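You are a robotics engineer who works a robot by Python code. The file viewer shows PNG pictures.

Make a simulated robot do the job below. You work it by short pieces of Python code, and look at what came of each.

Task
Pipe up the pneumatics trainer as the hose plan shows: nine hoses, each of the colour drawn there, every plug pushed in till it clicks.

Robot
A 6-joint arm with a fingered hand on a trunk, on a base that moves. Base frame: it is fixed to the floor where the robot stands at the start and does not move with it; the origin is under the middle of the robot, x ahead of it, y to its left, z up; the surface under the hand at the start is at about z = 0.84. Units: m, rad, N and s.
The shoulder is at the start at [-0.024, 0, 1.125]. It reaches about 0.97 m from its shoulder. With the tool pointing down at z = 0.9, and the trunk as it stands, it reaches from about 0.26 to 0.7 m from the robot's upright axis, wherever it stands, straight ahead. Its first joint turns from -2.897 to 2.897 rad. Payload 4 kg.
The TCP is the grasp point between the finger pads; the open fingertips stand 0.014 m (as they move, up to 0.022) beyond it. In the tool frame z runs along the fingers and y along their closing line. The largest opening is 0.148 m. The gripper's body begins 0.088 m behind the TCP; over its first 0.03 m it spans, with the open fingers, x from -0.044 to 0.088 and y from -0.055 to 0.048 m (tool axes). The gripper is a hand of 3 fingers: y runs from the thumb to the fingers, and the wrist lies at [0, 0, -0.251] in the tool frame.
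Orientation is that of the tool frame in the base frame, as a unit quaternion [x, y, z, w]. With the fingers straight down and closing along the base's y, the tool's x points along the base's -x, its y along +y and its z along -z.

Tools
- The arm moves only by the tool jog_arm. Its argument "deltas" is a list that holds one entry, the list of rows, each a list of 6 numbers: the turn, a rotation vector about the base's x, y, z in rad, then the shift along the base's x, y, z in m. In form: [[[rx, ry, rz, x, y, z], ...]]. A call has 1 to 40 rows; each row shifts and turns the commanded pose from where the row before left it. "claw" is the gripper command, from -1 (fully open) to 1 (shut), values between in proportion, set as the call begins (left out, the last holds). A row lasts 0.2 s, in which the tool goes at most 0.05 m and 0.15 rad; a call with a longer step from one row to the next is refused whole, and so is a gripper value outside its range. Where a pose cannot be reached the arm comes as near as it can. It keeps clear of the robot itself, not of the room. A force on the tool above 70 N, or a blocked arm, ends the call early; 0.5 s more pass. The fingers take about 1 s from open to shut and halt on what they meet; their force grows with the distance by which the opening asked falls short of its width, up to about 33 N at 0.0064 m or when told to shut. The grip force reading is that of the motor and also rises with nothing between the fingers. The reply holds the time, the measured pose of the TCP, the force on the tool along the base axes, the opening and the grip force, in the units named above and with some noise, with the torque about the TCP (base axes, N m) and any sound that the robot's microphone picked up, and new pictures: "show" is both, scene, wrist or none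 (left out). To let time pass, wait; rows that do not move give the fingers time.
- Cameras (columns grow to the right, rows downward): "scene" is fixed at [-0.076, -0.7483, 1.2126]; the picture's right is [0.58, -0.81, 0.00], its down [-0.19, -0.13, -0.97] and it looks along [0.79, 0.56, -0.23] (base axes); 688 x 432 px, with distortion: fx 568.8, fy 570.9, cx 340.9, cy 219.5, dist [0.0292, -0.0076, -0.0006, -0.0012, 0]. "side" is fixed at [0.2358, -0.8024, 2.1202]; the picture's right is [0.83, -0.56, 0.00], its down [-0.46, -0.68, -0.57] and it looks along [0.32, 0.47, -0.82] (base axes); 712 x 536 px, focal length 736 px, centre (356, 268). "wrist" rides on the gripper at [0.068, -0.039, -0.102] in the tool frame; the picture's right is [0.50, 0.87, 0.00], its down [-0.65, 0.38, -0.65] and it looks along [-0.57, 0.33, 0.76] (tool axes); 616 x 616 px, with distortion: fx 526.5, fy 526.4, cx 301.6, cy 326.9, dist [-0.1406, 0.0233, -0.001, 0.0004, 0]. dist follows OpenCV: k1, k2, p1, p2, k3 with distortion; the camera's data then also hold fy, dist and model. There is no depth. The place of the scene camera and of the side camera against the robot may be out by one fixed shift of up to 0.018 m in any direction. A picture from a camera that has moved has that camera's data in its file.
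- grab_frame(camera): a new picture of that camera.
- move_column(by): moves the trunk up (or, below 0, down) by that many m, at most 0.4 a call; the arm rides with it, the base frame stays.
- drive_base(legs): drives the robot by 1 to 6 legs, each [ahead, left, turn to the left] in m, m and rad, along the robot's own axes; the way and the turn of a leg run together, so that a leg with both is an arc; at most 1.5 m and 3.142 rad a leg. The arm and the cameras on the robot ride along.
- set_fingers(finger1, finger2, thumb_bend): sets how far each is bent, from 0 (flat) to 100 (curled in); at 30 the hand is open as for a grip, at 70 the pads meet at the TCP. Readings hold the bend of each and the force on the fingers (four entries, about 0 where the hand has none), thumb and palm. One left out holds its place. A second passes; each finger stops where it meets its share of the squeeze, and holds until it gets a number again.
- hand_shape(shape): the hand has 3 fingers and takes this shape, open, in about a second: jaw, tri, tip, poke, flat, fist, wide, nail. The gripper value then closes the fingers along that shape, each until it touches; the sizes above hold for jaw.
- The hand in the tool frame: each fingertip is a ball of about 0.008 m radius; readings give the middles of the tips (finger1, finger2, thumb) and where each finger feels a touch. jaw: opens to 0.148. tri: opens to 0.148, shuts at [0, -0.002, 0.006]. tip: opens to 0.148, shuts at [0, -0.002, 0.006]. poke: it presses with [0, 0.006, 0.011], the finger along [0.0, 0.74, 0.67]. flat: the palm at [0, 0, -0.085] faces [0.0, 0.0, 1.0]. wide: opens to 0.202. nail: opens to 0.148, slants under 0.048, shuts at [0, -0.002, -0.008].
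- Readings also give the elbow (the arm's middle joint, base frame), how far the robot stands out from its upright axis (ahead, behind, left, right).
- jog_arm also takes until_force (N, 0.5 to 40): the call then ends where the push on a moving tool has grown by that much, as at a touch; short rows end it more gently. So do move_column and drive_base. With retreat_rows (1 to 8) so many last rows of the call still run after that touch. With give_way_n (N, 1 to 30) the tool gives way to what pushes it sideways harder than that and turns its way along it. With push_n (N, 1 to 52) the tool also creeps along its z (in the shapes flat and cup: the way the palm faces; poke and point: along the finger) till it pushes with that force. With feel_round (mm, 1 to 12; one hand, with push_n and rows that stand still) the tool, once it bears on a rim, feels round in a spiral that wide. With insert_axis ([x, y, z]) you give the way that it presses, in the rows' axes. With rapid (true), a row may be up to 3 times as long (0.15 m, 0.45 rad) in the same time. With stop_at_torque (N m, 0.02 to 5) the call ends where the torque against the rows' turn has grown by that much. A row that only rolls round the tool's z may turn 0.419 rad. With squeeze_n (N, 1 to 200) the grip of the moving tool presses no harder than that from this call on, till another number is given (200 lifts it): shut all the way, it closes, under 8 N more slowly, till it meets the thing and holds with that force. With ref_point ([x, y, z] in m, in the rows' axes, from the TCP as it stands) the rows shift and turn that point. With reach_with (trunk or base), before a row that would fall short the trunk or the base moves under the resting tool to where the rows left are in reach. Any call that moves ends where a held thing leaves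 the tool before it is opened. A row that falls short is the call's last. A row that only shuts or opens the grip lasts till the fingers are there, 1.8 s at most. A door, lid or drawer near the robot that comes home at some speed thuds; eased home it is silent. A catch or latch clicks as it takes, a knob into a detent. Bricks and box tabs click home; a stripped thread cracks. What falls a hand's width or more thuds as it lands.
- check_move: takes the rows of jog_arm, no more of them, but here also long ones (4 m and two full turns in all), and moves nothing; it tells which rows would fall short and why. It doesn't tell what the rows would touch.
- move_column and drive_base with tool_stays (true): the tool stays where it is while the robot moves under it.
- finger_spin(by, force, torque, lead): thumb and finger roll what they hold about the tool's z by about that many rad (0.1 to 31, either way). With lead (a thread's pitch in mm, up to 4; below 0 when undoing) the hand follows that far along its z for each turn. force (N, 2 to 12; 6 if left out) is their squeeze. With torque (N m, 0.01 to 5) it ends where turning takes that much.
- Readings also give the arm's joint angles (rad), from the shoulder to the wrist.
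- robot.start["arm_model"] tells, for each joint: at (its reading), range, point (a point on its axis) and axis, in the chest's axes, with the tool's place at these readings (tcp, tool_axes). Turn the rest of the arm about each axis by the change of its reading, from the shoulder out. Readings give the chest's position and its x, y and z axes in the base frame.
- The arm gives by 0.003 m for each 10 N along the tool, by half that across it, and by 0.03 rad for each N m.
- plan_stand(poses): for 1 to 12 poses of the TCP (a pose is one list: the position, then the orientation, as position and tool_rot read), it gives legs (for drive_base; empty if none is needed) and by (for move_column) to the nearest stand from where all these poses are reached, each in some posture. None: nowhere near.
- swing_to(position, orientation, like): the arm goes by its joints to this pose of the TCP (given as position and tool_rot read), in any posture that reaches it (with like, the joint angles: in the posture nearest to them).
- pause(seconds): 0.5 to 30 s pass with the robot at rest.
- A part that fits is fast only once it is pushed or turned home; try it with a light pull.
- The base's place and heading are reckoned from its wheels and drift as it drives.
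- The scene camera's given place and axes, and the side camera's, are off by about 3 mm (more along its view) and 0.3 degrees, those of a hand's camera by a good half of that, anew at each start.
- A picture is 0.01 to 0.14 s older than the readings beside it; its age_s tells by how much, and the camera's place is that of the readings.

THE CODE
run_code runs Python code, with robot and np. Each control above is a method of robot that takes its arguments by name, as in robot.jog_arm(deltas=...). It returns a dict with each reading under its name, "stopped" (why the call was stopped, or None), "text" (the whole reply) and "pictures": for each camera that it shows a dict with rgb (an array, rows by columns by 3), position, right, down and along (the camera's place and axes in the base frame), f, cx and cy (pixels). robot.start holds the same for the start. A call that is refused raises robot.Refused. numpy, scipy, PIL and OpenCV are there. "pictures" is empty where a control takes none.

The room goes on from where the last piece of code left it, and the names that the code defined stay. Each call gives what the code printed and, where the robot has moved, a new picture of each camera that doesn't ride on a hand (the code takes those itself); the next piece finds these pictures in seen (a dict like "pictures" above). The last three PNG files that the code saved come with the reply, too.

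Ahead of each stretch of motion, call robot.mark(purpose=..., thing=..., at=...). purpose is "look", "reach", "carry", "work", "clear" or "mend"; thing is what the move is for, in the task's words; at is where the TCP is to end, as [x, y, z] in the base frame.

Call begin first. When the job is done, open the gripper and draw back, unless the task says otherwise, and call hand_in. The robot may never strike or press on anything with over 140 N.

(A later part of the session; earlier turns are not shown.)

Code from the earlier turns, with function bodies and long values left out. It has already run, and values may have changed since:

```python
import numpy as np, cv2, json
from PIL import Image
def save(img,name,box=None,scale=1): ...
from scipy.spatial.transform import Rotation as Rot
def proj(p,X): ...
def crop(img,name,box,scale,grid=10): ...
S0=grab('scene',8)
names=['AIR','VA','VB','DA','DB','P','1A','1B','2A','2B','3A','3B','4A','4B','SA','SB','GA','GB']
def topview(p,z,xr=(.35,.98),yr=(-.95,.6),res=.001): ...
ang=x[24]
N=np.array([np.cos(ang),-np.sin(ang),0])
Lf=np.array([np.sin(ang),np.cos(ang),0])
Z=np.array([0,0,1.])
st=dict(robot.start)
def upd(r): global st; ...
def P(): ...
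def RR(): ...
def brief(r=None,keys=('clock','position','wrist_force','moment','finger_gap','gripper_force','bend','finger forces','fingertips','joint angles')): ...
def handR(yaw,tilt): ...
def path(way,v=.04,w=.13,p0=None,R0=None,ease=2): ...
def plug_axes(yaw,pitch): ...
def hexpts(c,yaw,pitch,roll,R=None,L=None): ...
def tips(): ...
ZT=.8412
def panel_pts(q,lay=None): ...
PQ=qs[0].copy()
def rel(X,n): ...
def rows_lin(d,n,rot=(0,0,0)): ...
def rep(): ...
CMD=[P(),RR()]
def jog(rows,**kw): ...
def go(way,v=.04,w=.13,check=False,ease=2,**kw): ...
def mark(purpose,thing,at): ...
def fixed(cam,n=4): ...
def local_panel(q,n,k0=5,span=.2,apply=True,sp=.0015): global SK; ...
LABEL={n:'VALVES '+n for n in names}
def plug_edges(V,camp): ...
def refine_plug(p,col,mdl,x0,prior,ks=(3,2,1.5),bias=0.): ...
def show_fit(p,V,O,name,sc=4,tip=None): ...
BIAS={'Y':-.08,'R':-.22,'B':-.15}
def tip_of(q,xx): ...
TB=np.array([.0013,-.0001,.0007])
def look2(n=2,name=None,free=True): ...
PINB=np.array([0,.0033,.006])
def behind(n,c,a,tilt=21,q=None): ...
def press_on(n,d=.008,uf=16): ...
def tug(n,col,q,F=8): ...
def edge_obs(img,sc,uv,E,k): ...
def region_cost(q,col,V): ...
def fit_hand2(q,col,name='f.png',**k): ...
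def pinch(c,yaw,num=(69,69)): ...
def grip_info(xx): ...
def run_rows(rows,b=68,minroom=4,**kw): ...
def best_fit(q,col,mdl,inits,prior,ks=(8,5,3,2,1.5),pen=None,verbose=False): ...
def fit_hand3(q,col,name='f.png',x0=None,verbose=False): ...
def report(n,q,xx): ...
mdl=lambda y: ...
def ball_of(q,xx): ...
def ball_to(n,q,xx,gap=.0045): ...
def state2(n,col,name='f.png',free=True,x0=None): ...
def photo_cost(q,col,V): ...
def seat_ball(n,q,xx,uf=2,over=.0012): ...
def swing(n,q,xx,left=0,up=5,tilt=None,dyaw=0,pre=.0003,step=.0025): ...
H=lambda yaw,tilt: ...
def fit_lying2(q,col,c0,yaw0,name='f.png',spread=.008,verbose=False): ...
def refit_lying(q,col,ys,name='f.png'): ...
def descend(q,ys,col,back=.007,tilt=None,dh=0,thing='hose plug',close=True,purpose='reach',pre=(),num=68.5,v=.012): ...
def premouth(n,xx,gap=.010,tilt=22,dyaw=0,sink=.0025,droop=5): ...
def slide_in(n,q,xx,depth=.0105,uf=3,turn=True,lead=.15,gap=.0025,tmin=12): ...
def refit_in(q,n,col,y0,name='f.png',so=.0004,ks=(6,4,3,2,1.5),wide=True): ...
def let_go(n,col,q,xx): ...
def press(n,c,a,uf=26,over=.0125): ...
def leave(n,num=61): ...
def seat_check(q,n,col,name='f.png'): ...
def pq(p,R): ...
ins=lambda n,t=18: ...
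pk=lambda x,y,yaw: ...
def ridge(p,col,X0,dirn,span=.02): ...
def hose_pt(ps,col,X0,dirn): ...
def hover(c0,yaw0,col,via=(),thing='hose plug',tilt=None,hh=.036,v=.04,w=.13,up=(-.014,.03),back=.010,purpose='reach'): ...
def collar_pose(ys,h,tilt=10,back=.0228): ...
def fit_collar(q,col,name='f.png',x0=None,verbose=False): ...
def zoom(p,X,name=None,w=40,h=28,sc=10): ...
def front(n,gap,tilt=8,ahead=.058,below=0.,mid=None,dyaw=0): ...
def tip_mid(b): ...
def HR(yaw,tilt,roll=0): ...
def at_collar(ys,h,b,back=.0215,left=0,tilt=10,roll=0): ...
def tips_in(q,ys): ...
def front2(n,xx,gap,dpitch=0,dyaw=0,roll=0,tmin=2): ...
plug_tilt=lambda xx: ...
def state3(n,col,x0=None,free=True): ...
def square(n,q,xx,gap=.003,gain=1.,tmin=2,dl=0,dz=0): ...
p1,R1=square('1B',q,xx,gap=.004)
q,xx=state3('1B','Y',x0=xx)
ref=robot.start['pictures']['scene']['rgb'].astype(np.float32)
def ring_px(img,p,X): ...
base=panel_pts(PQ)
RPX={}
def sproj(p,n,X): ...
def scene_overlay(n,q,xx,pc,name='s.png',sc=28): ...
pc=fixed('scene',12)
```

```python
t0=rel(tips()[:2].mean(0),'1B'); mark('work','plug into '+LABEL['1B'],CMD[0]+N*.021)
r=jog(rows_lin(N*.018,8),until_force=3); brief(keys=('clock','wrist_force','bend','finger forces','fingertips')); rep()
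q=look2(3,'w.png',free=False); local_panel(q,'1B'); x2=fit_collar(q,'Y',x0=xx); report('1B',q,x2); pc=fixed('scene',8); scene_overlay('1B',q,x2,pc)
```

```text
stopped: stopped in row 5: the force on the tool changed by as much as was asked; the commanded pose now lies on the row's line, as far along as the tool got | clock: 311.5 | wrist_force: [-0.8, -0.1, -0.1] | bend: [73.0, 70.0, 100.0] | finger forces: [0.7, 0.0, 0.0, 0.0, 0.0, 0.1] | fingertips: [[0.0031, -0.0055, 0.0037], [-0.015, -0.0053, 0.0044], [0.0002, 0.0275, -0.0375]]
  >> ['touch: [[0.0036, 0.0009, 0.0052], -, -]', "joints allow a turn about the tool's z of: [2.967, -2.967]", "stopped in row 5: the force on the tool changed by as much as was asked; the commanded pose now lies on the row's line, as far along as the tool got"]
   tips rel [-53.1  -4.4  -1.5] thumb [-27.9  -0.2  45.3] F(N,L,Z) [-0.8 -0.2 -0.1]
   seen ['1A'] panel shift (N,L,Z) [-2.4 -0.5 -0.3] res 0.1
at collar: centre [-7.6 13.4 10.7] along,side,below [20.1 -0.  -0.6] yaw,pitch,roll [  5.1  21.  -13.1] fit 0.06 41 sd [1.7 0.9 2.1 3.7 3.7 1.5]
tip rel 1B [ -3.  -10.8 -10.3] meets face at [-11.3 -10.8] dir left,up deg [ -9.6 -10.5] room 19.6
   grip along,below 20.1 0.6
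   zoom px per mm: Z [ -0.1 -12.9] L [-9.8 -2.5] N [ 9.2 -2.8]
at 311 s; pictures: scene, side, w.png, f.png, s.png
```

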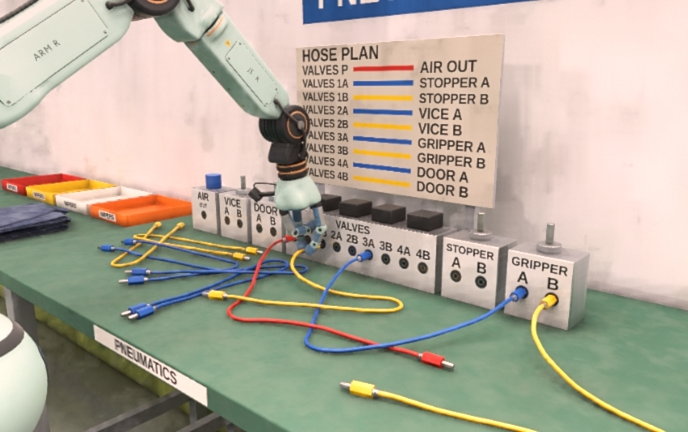

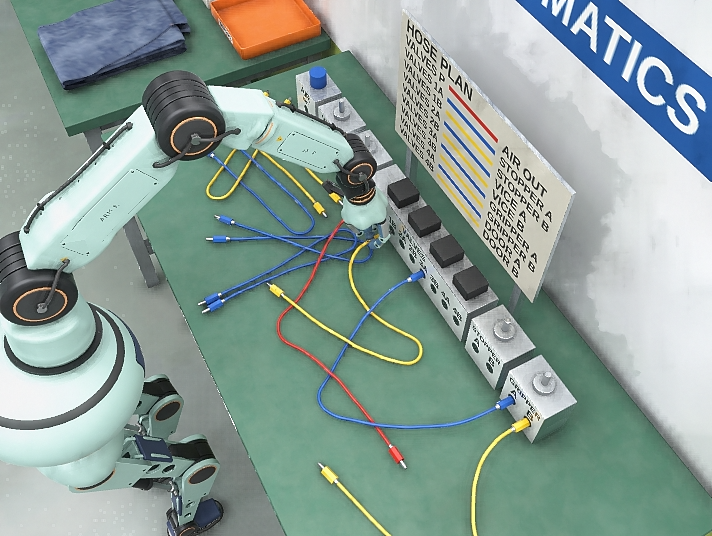

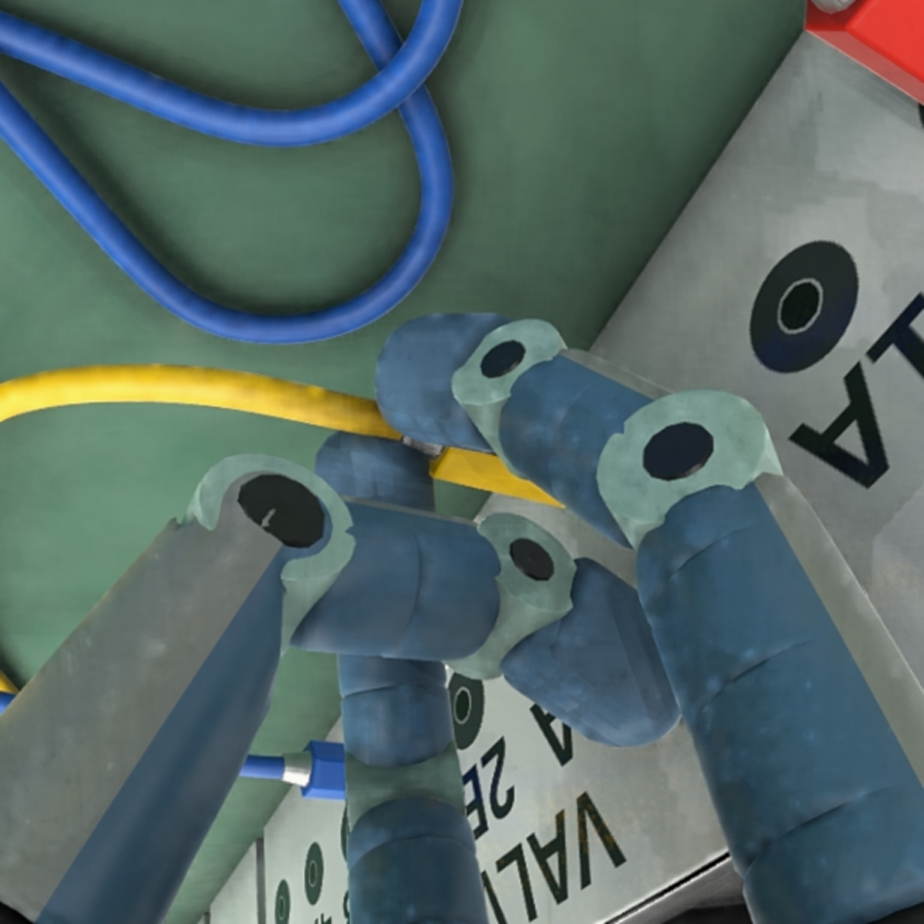

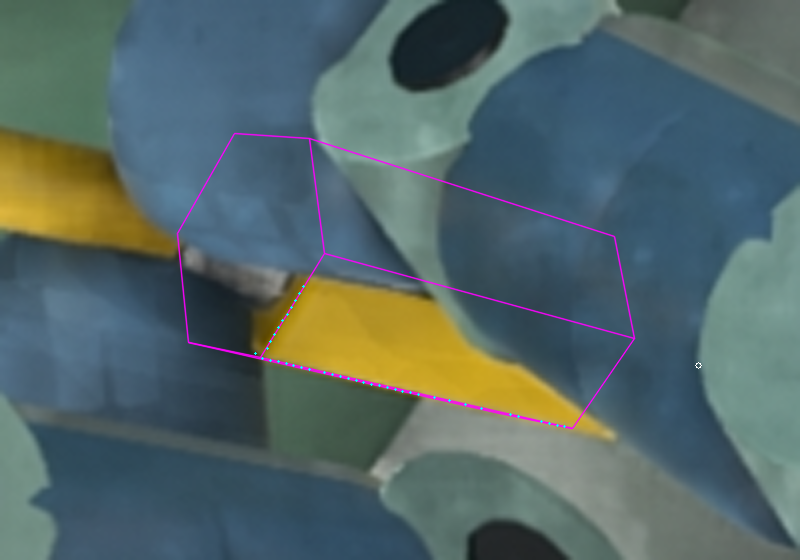

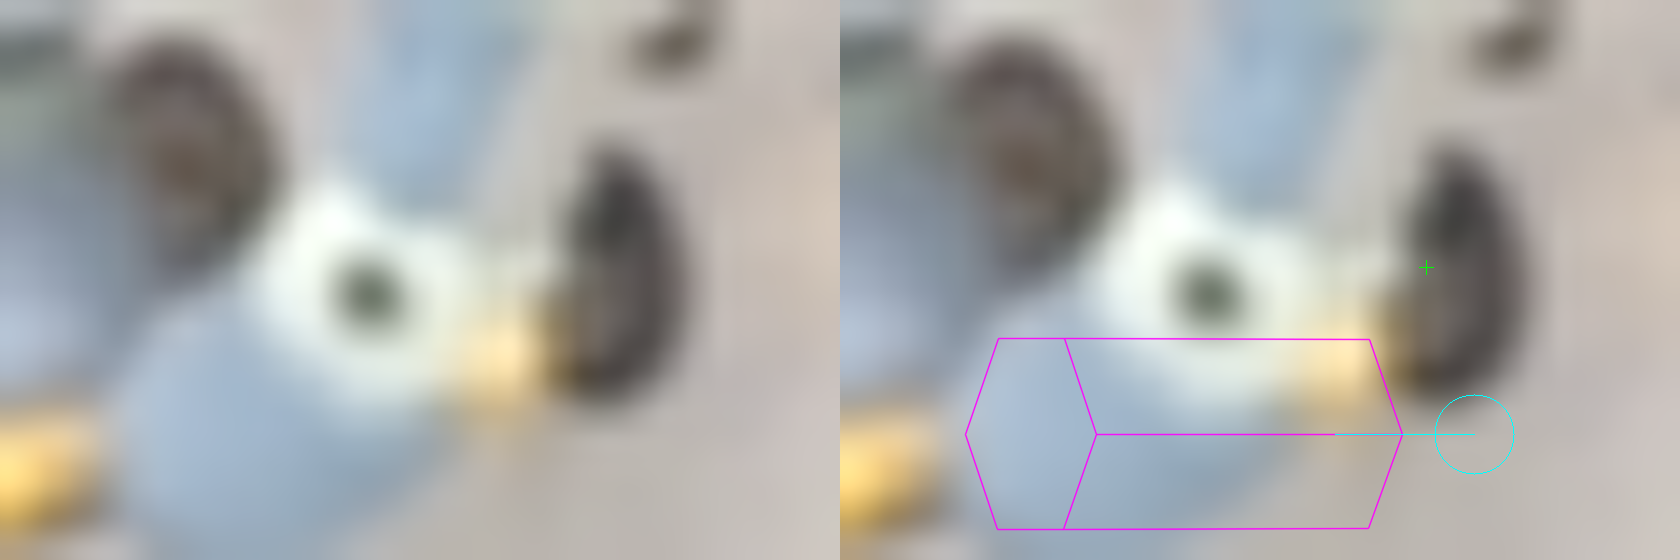

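```python
pc=fixed('scene',16)
def sdiff(n,pc,name='s.png',sc=28):
    u=RPX[n].astype(int); box=(u[0]-10,u[1]-9,u[0]+10,u[1]+11); f=lambda v: tuple(np.round((v-box[:2]+.5)*sc-.5).astype(int))
    G=lambda im:(np.clip(im.astype(np.float32)/190,0,1)**.6*255).astype(np.uint8)
    A=crop(G(ref),None,box,sc,0); B=crop(G(pc['rgb']),None,box,sc,0); D=crop(np.clip(128+(pc['rgb']-ref)*1.5,0,255).astype(np.uint8),None,box,sc,0)
    for im in (A,B,D): cv2.drawMarker(im,f(RPX[n]),(0,255,0),cv2.MARKER_CROSS,14,1)
    save(np.hstack([A,B,D]),name)
sdiff('1B',pc)
ps=fixed('side',10); zoom(ps,SK['1B']-N*.02,'a.png',30,20,16);
crop(q['rgb'],'w.png',(240,270,400,370),8,10);
```

```text
at 311 s; pictures: s.png, a.png, w.png
```

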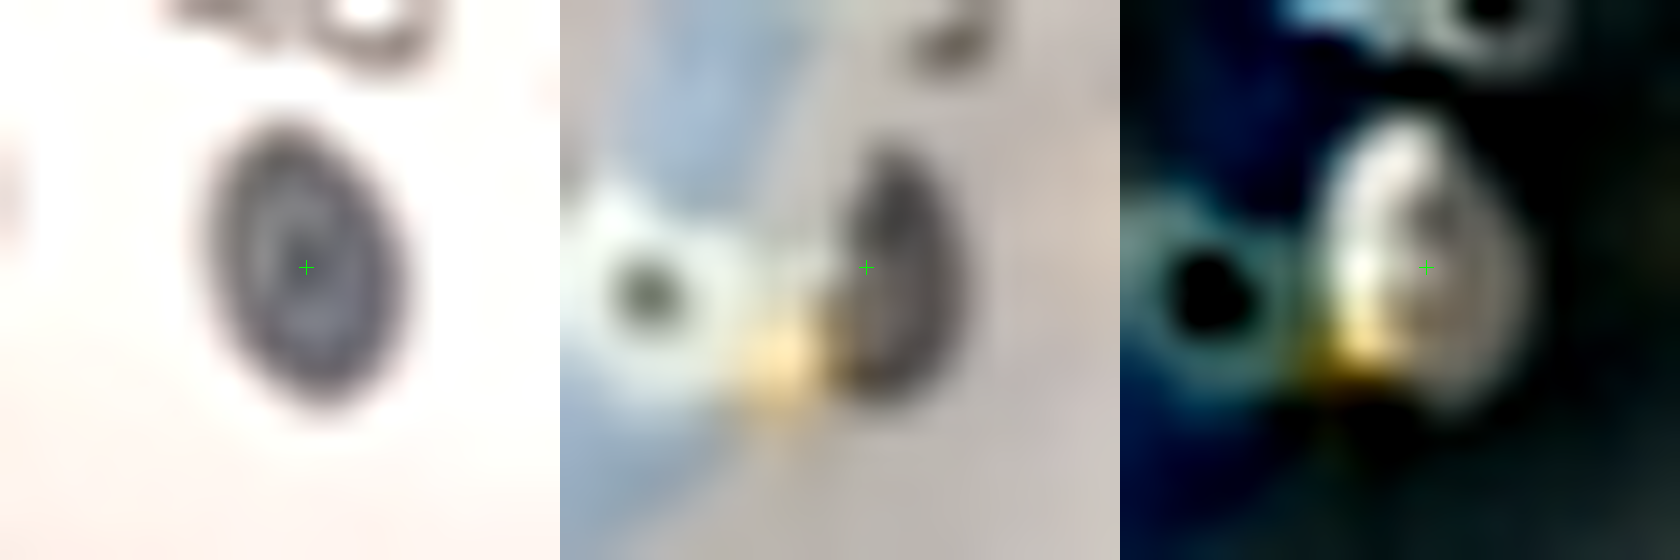

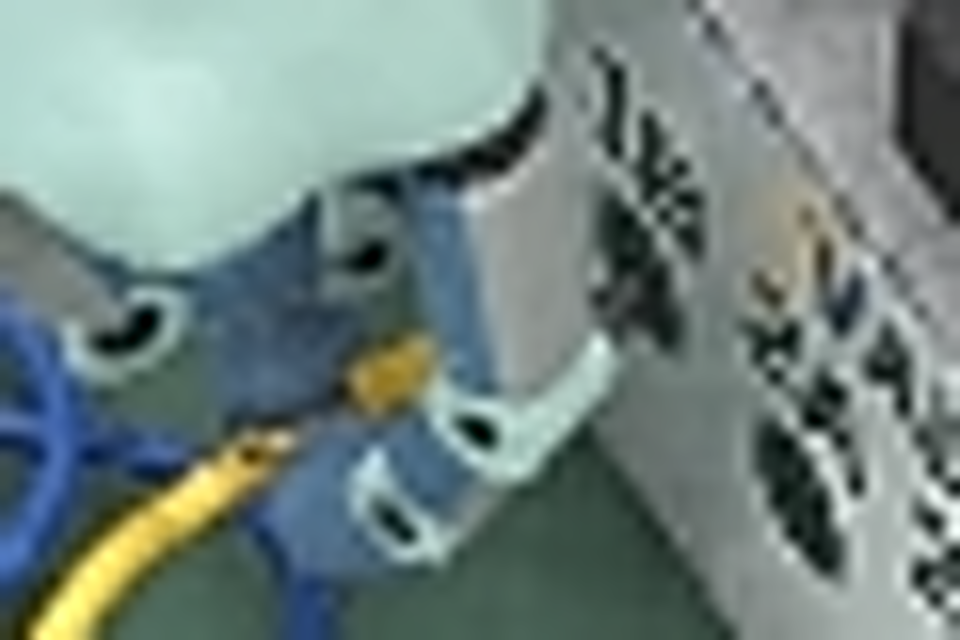

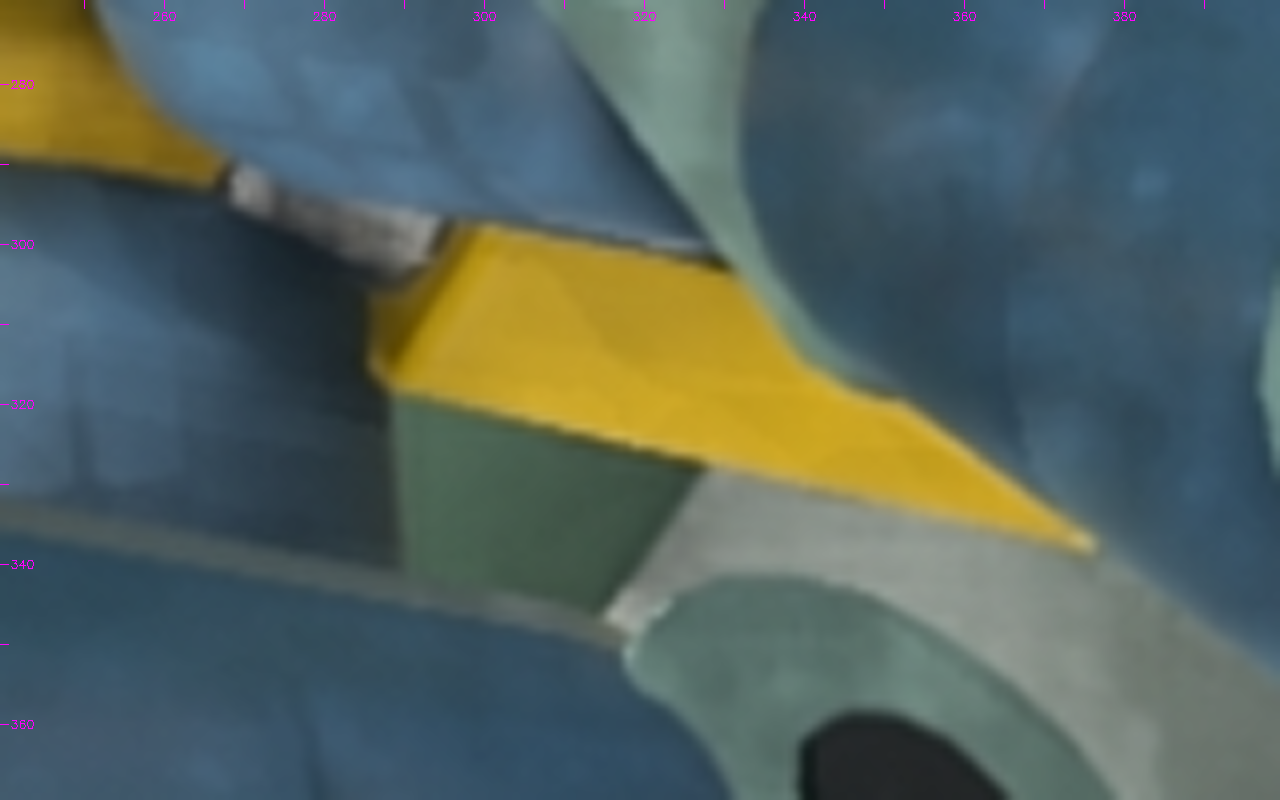

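```python
def fit_con(q,col,x0,pitch=None,spit=.002,roll=None,sroll=.03,below=0.,name=None):
    Rt,T=q['Rt'],q['T']; ft=np.array(q['st']['fingertips']); mid=(ft[0]+ft[1])/2
    mdl=lambda y: T+hexpts(y[:3],np.pi/2+y[3],y[4],y[5])@Rt.T
    def prior(y):
        ax=plug_axes(np.pi/2+y[3],y[4]); d=y[:3]-mid
        r=[d@ax[1]/.0006,(d@ax[2]-below)/.0012]
        if pitch is not None: r.append((y[4]-pitch)/spit)
        if roll is not None: r.append((y[5]-roll)/sroll)
        return np.tile(np.array(r)*.4/3,9)
    y,O,md,sd=refine_plug(q,col,mdl,x0,prior,ks=(8,5,3,2,1.5),bias=BIAS[col])
    if name: show_fit(q,mdl(y),O,name)
    return y,O,md
ft=np.array(st['fingertips']); mid=(ft[0]+ft[1])/2; ims=[]
for pit in (6,10,14):
    ya=np.radians(-8.3+(pit-6.4)*.7+1); x0=np.r_[mid+plug_axes(np.pi/2+ya,np.radians(pit))[0]*.0215,ya,np.radians(pit),.04]
    yy,O,md=fit_con(q,'Y',x0,pitch=np.radians(pit),roll=.04); print(pit,(yy[:3]*1e3).round(1),np.degrees(yy[3:]).round(1),len(O),round(md,3)); report('1B',q,yy)
    scene_overlay('1B',q,yy,pc,name='t.png',sc=16); A=np.array(Image.open('t.png'))[:,480:]
    B=show_fit(q,q['T']+hexpts(yy[:3],np.pi/2+yy[3],yy[4],yy[5])@q['Rt'].T,O,None); ims.append(np.vstack([A,cv2.resize(B,(480,336))]))
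save(np.hstack(ims),'s.png')
```

```text
6 [-2.8 15.6  6.5] [-8.4  6.   2.3] 46 0.068
tip rel 1B [-0.5  0.8  2. ] meets face at [0.8 2. ] dir left,up deg [3.6 4.4] room 19.6
   grip along,below 21.3 0.2
   zoom px per mm: Z [-0.1 -7.4] L [-5.5 -1.3] N [ 5.2 -1.5]
10 [-4.  15.3  8. ] [-5.  10.   2.2] 44 0.056
tip rel 1B [-0.4 -2.3 -1.5] meets face at [-2.3 -1.5] dir left,up deg [0.1 0.5] room 19.6
   grip along,below 21.1 0.3
   zoom px per mm: Z [-0.1 -7.4] L [-5.5 -1.4] N [ 5.2 -1.6]
14 [-5.3 14.9  9.4] [-1.6 14.   2. ] 38 0.087
tip rel 1B [-0.8 -5.3 -5.1] meets face at [-5.4 -5.1] dir left,up deg [-3.3 -3.5] room 19.6
   grip along,below 21.0 0.3
   zoom px per mm: Z [-0.1 -7.4] L [-5.6 -1.4] N [ 5.2 -1.6]
at 311 s; pictures: t.png, s.png
```

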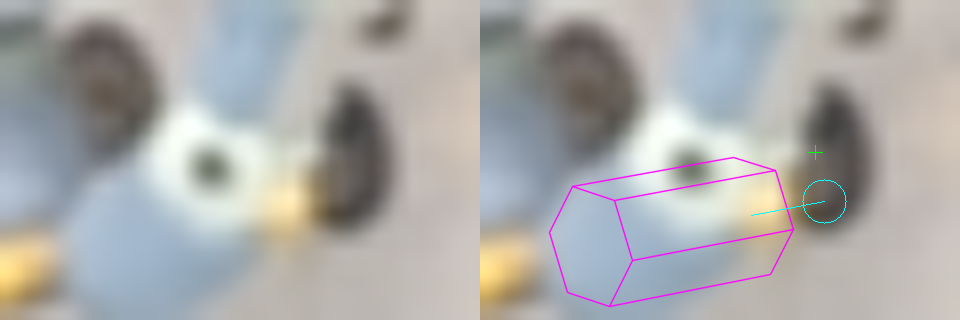

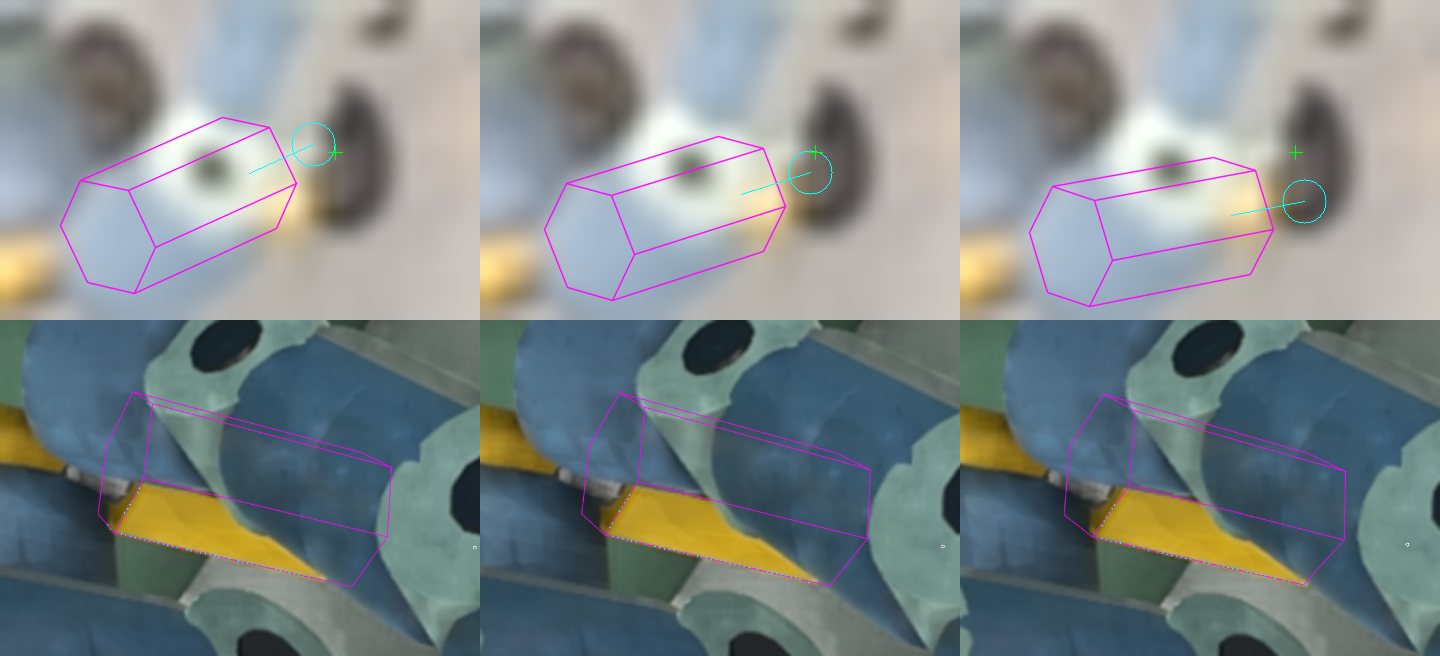

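```python
xx,O,md=fit_con(q,'Y',np.r_[-.004,.0153,.008,np.radians([-5,10,2.2])],pitch=np.radians(10.2),roll=.04)
rows=rows_lin(-N*.0012+Lf*.0015+Z*.001,1)+rows_lin(Lf*.0015+Z*.0008,1)+rows_lin(N*.014,7)
r=jog(rows,until_force=3.5); brief(keys=('clock','wrist_force','bend','finger forces','fingertips')); rep()
q=look2(3,free=False); local_panel(q,'1B'); x2,O,md=fit_con(q,'Y',xx,roll=.04,pitch=xx[4],spit=.05,name='f.png'); print(np.degrees(x2[3:]).round(1),len(O),md); report('1B',q,x2); pc=fixed('scene',8); scene_overlay('1B',q,x2,pc)
```

```text
stopped: stopped in row 9: the force on the tool changed by as much as was asked; the commanded pose now lies on the row's line, as far along as the tool got | clock: 313.7 | wrist_force: [-1.0, 0.2, 0.8] | bend: [73.0, 69.0, 100.0] | finger forces: [0.5, 0.0, 0.1, 0.0, 0.0, 0.0] | fingertips: [[0.0013, -0.0074, 0.0042], [-0.0162, -0.0067, 0.0046], [-0.0008, 0.028, -0.0389]]
  >> ['touch: [[0.0008, -0.0002, 0.0056], -, -]', "joints allow a turn about the tool's z of: [2.967, -2.967]", "stopped in row 9: the force on the tool changed by as much as was asked; the commanded pose now lies on the row's line, as far along as the tool got"]
   tips rel [-45.3   0.    1.1] thumb [-18.4   4.6  50.1] F(N,L,Z) [-1.   0.1  0.8]
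   seen ['1A', '3B'] panel shift (N,L,Z) [-1.4  0.4  0.1] res 0.6
[-6.9  7.6  2. ] 42 0.0750256441895519
tip rel 1B [5.7 1.9 2.1] meets face at [1.7 1.8] dir left,up deg [2.1 2.8] room 11.8
   grip along,below 22.3 0.3
   zoom px per mm: Z [ -0.1 -12.8] L [-9.6 -2.3] N [ 9.1 -2.7]
at 314 s; pictures: scene, side, f.png, s.png
```

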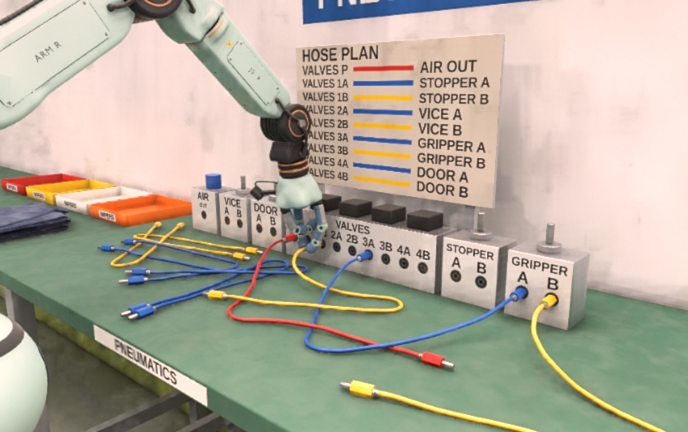

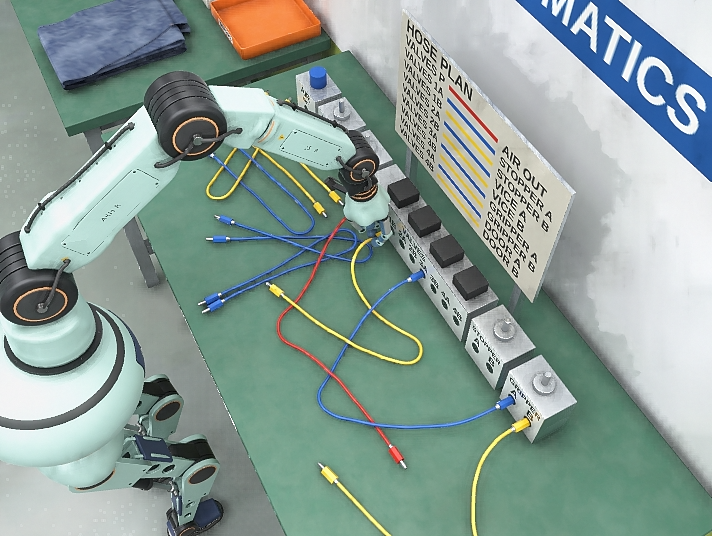

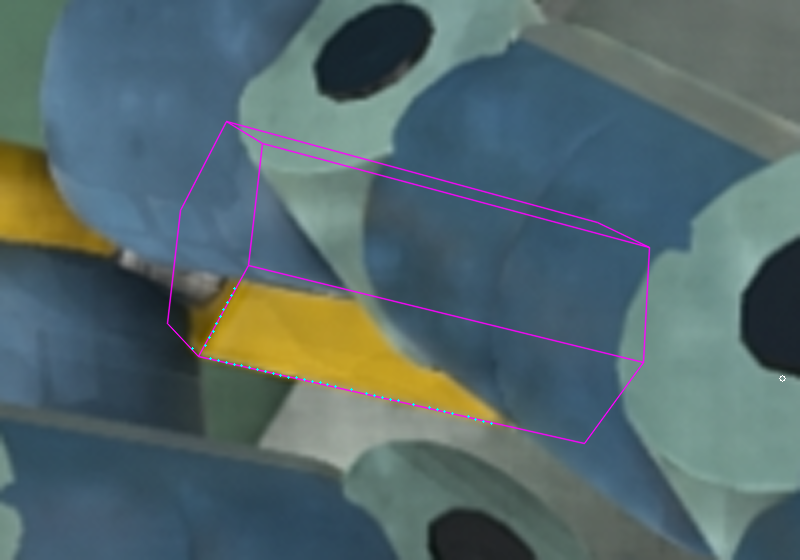

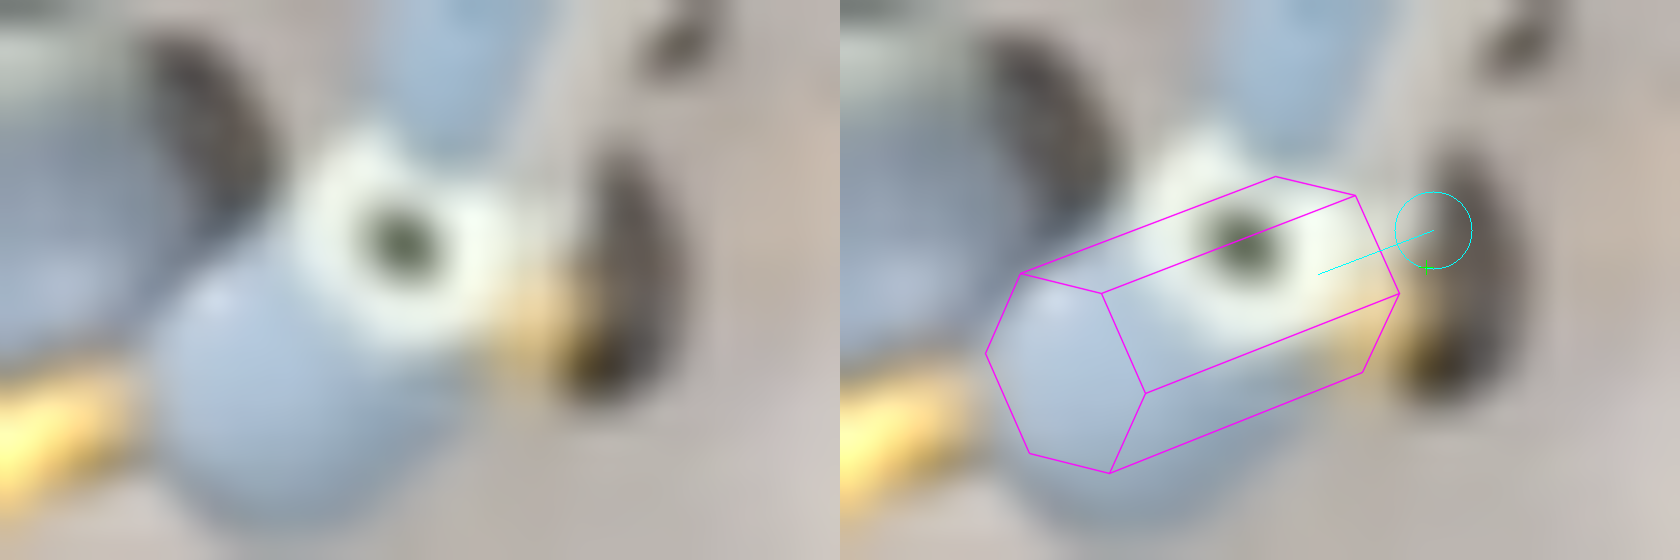

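```python
def lean_press(n,tilt=23,uf=26,d=.019,dyaw=None):
    mid=np.array(st['fingertips'])[:2].mean(0); T0=CMD[0]+CMD[1]@mid; t0=np.arcsin(CMD[1][:,2]@N)
    R1=Rot.from_rotvec(-Lf*(np.radians(tilt)-t0)).as_matrix()@CMD[1]; assert abs(np.arcsin(R1[:,2]@N)-np.radians(tilt))<.02
    t=rel(tips()[:2].mean(0),n); lev=-(Lf*t[1]+Z*t[2])*.6
    p1=T0+N*.003+lev-R1@mid
    rows=path([(p1,R1)],.004,.07,p0=CMD[0],R0=CMD[1],ease=0); rows+=rows_lin(N*(d-.003),int(np.ceil((d-.003)/.0028)))+[[0]*6]
    mark('work','plug into '+LABEL[n],p1+N*.008)
    r=jog(rows,until_force=uf); brief(keys=('clock','wrist_force','bend','finger forces','fingertips')); rep(); return 'snap' in r['text']
print(lean_press('1B'))
q=look2(3,'w.png',free=False)
```

```text
stopped: None | clock: 316.4 | wrist_force: [-10.2, 1.1, 2.6] | bend: [75.0, 72.0, 100.0] | finger forces: [7.8, 0.4, 0.0, 0.1, 0.0, 0.0] | fingertips: [[0.002, -0.0153, 0.0015], [-0.0149, -0.0156, 0.0009], [0.0006, 0.0287, -0.0378]]
  >> ['touch: [[0.0013, -0.0086, 0.0036], [-0.0129, -0.0083, 0.0039], -]', "joints allow a turn about the tool's z of: [2.967, -2.967]"]
   tips rel [-41.9   2.3   1.4] thumb [-16.    6.2  54.6] F(N,L,Z) [-10.3  -0.    2.6]
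False
at 316 s; pictures: scene, side, w.png
```

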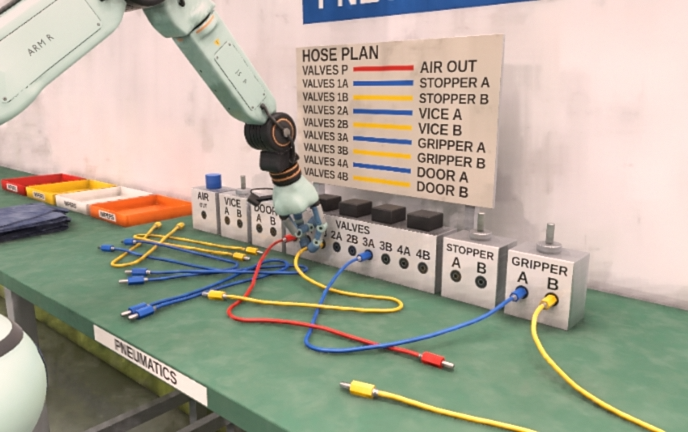

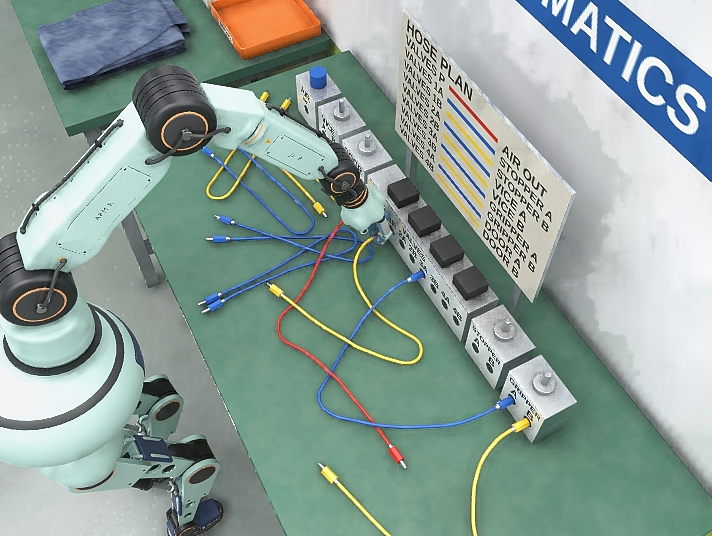

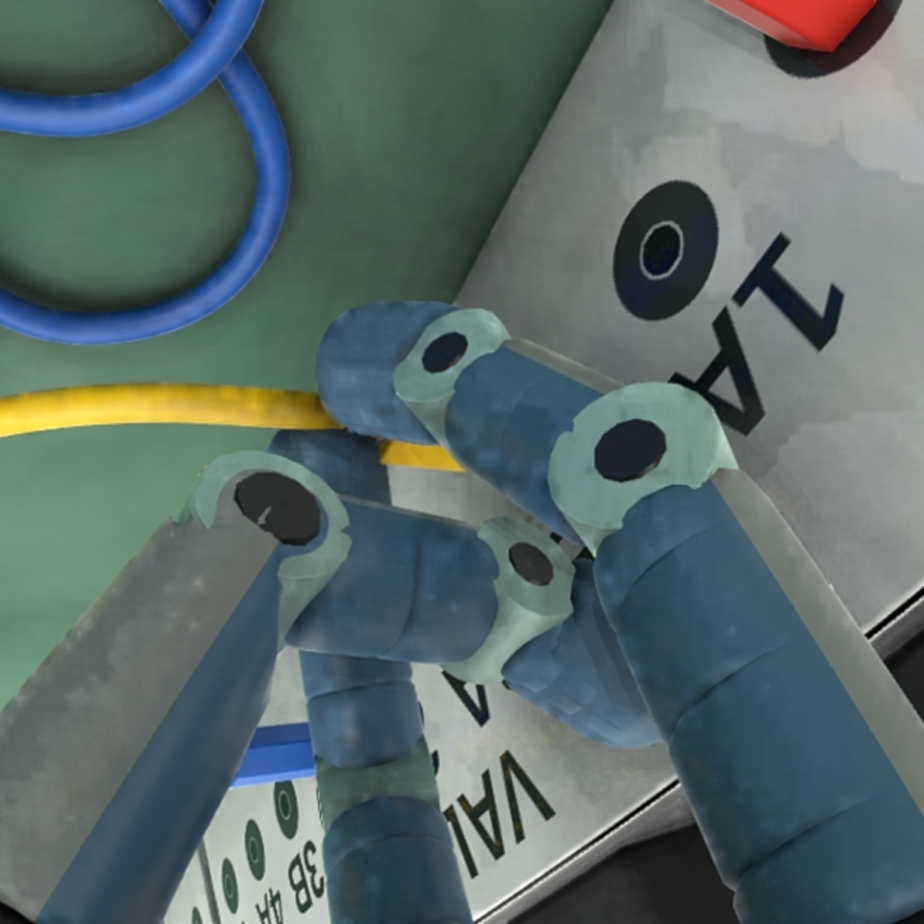

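```python
mark('work','plug into '+LABEL['1B'],CMD[0]-N*.024)
# hand goes to where the open, relaxed tips stand just behind the plug's rear face
Rb=handR(-ang,np.radians(22)); X=SK['1B']-N*(.044-.0095+.0097)-Z*.0005
pe=X-Rb@PINB; print(((pe-CMD[0])@np.array([N,Lf,Z]).T*1e3).round(1))
go([(CMD[0]-N*.013,CMD[1])],v=.006,ease=1); rep()
upd(robot.set_fingers(finger1=65,finger2=65)); rep(); brief(keys=('fingertips','finger forces'))
q=look2(3,'w.png'); local_panel(q,'1B'); y,c,a=refit_in(q,'1B','Y',np.r_[.0095,0,0,.04,0,0])
```

```text
[-27.6  -6.6  -3.4]
   tips rel [-41.9  -0.2   2.8] thumb [-17.9   3.2  56. ] F(N,L,Z) [-4.2 -0.6  0.4]
   tips rel [-17.9   4.    5.1] thumb [-15.6   2.3  55.6] F(N,L,Z) [ 1.3 -1.9  1.5]
stopped: None | fingertips: [[0.0151, 0.0037, 0.007], [-0.0152, 0.01, 0.0066], [-0.0008, 0.0291, -0.0386]] | finger forces: [0.0, 2.5, 0.0, 0.0, 0.1, 0.0]
  >> ['mean force: [-3.53, -0.2, -0.07]', 'touch: [-, [-0.0105, 0.009, 0.0096], -]']
   seen ['1A', '3A', '3B'] panel shift (N,L,Z) [-3.3  0.5  1.1] res 0.5
1B depth 12.4 left,up,roll [1.2 3.9 2.6] off [ 0.1 -0.4] fit 0.15 123
at 319 s; pictures: scene, side, w.png, f.png
```

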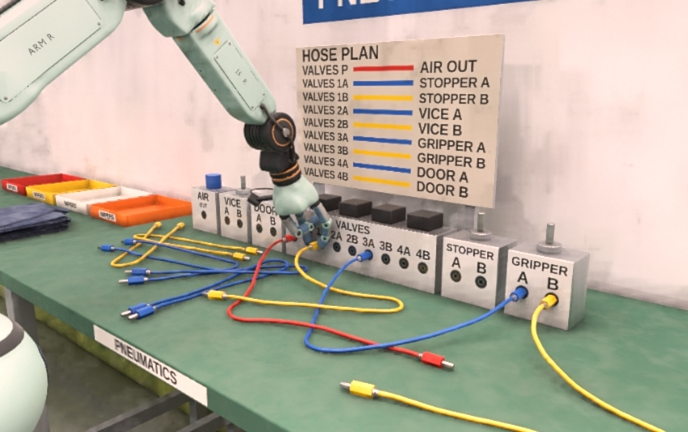

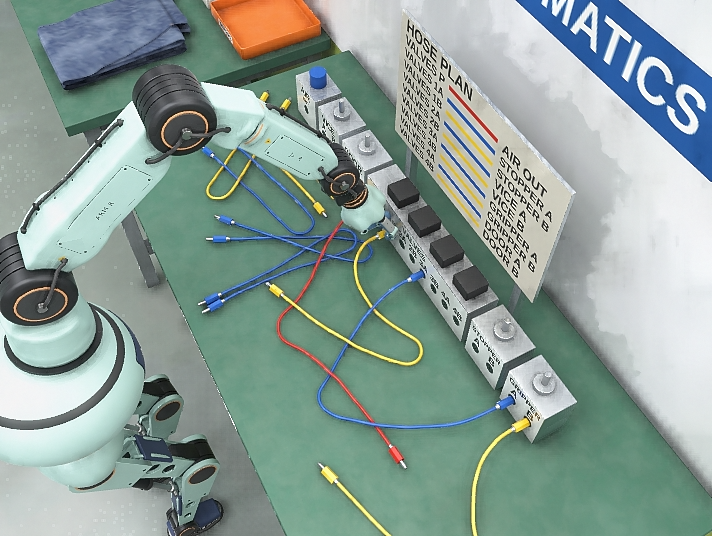

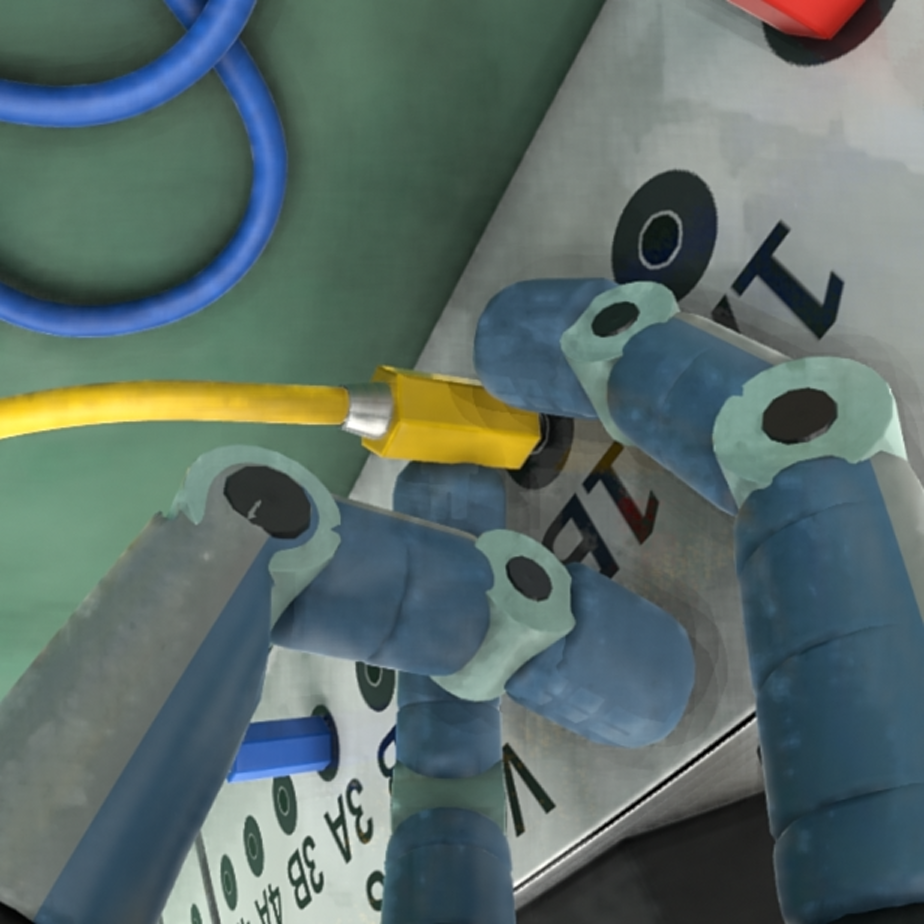

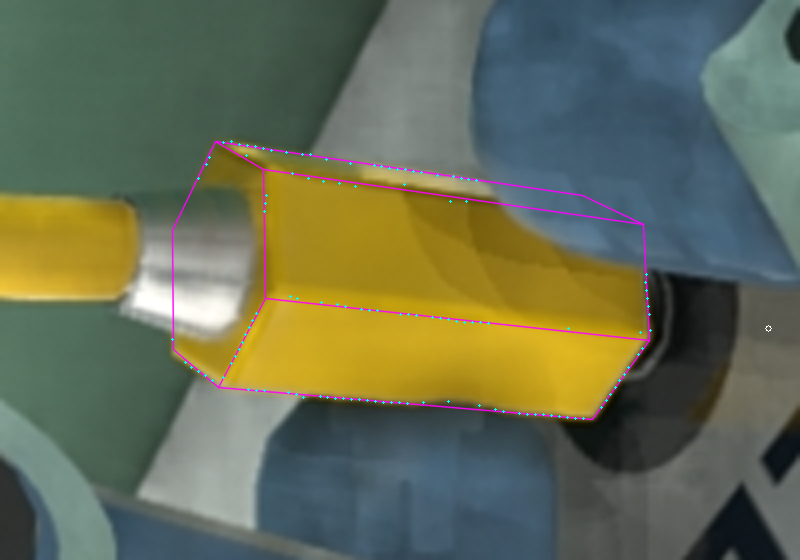

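```python
CMD[:]=[P(),RR()]
behind('1B',c,a,tilt=23,q=None)
s_=press('1B',c,a); print('snap',s_)
```

```text
room [np.float64(26.4), np.float64(28.9)]
   tips rel [-42.4  -2.   -3.3] thumb [-35.9  -1.   48.1] F(N,L,Z) [2.7 0.9 2.6]
stopped: None | clock: 323.5 | wrist_force: [-13.9, 2.4, 1.4] | bend: [71.0, 70.0, 100.0] | finger forces: [13.2, 0.0, 0.1, 0.0, 0.0, 0.1] | fingertips: [[0.0074, 0.0, 0.0037], [-0.0105, -0.0026, 0.0042], [-0.0004, 0.0291, -0.0386]]
  >> ['touch: [[0.0054, 0.0054, 0.0077], -, -]', "joints allow a turn about the tool's z of: [3.142, -2.793]", 'heard: snap']
   tips rel [-36.    0.5  -0.6] thumb [-24.2   1.8  50.3] F(N,L,Z) [-14.1   0.9   1.4]
snap True
at 323 s; pictures: scene, side
```

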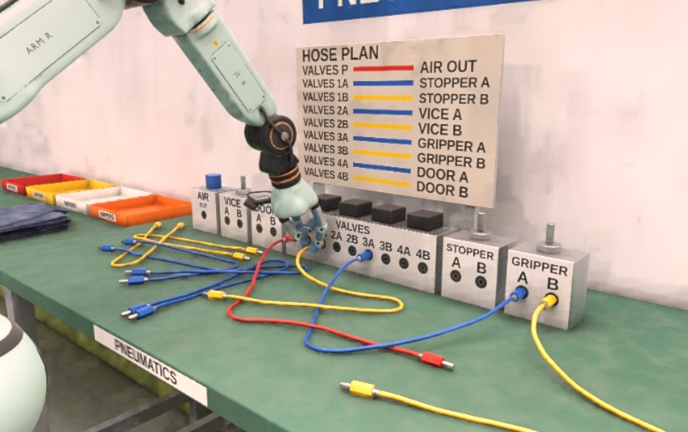

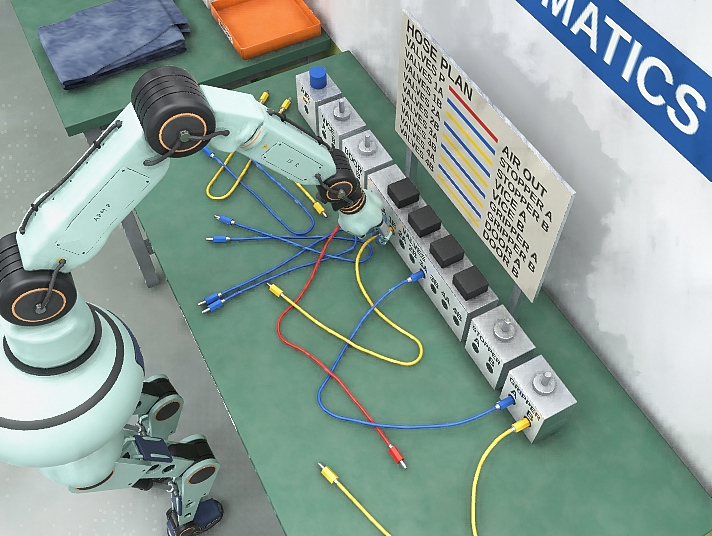

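```python
leave('1B',64)
q=look2(3,'w.png'); local_panel(q,'1B'); seat_check(q,'1B','Y')
ps=fixed('side'); save(topview(ps,ZT+0.006,xr=(0.38,0.98),yr=(-0.62,0.62),res=0.001),'b.png')
print(TB)
```

```text
tips rel [-38.1   0.9   1.8] thumb [-39.5   0.5  50.5] F(N,L,Z) [0.  0.9 0.2]
   seen ['1A', '3A', '3B'] panel shift (N,L,Z) [-1.2 -0.   0.6] res 0.3
1B ring pts 27 shift [-0.   0.1] DEPTH 15.05 [ 0.1  1.6 -6.5] [ 0.03 -0.07] fit 0.09 79
[ 0.0013 -0.0001  0.0007]
at 326 s; pictures: scene, side, w.png, f.png, b.png
```

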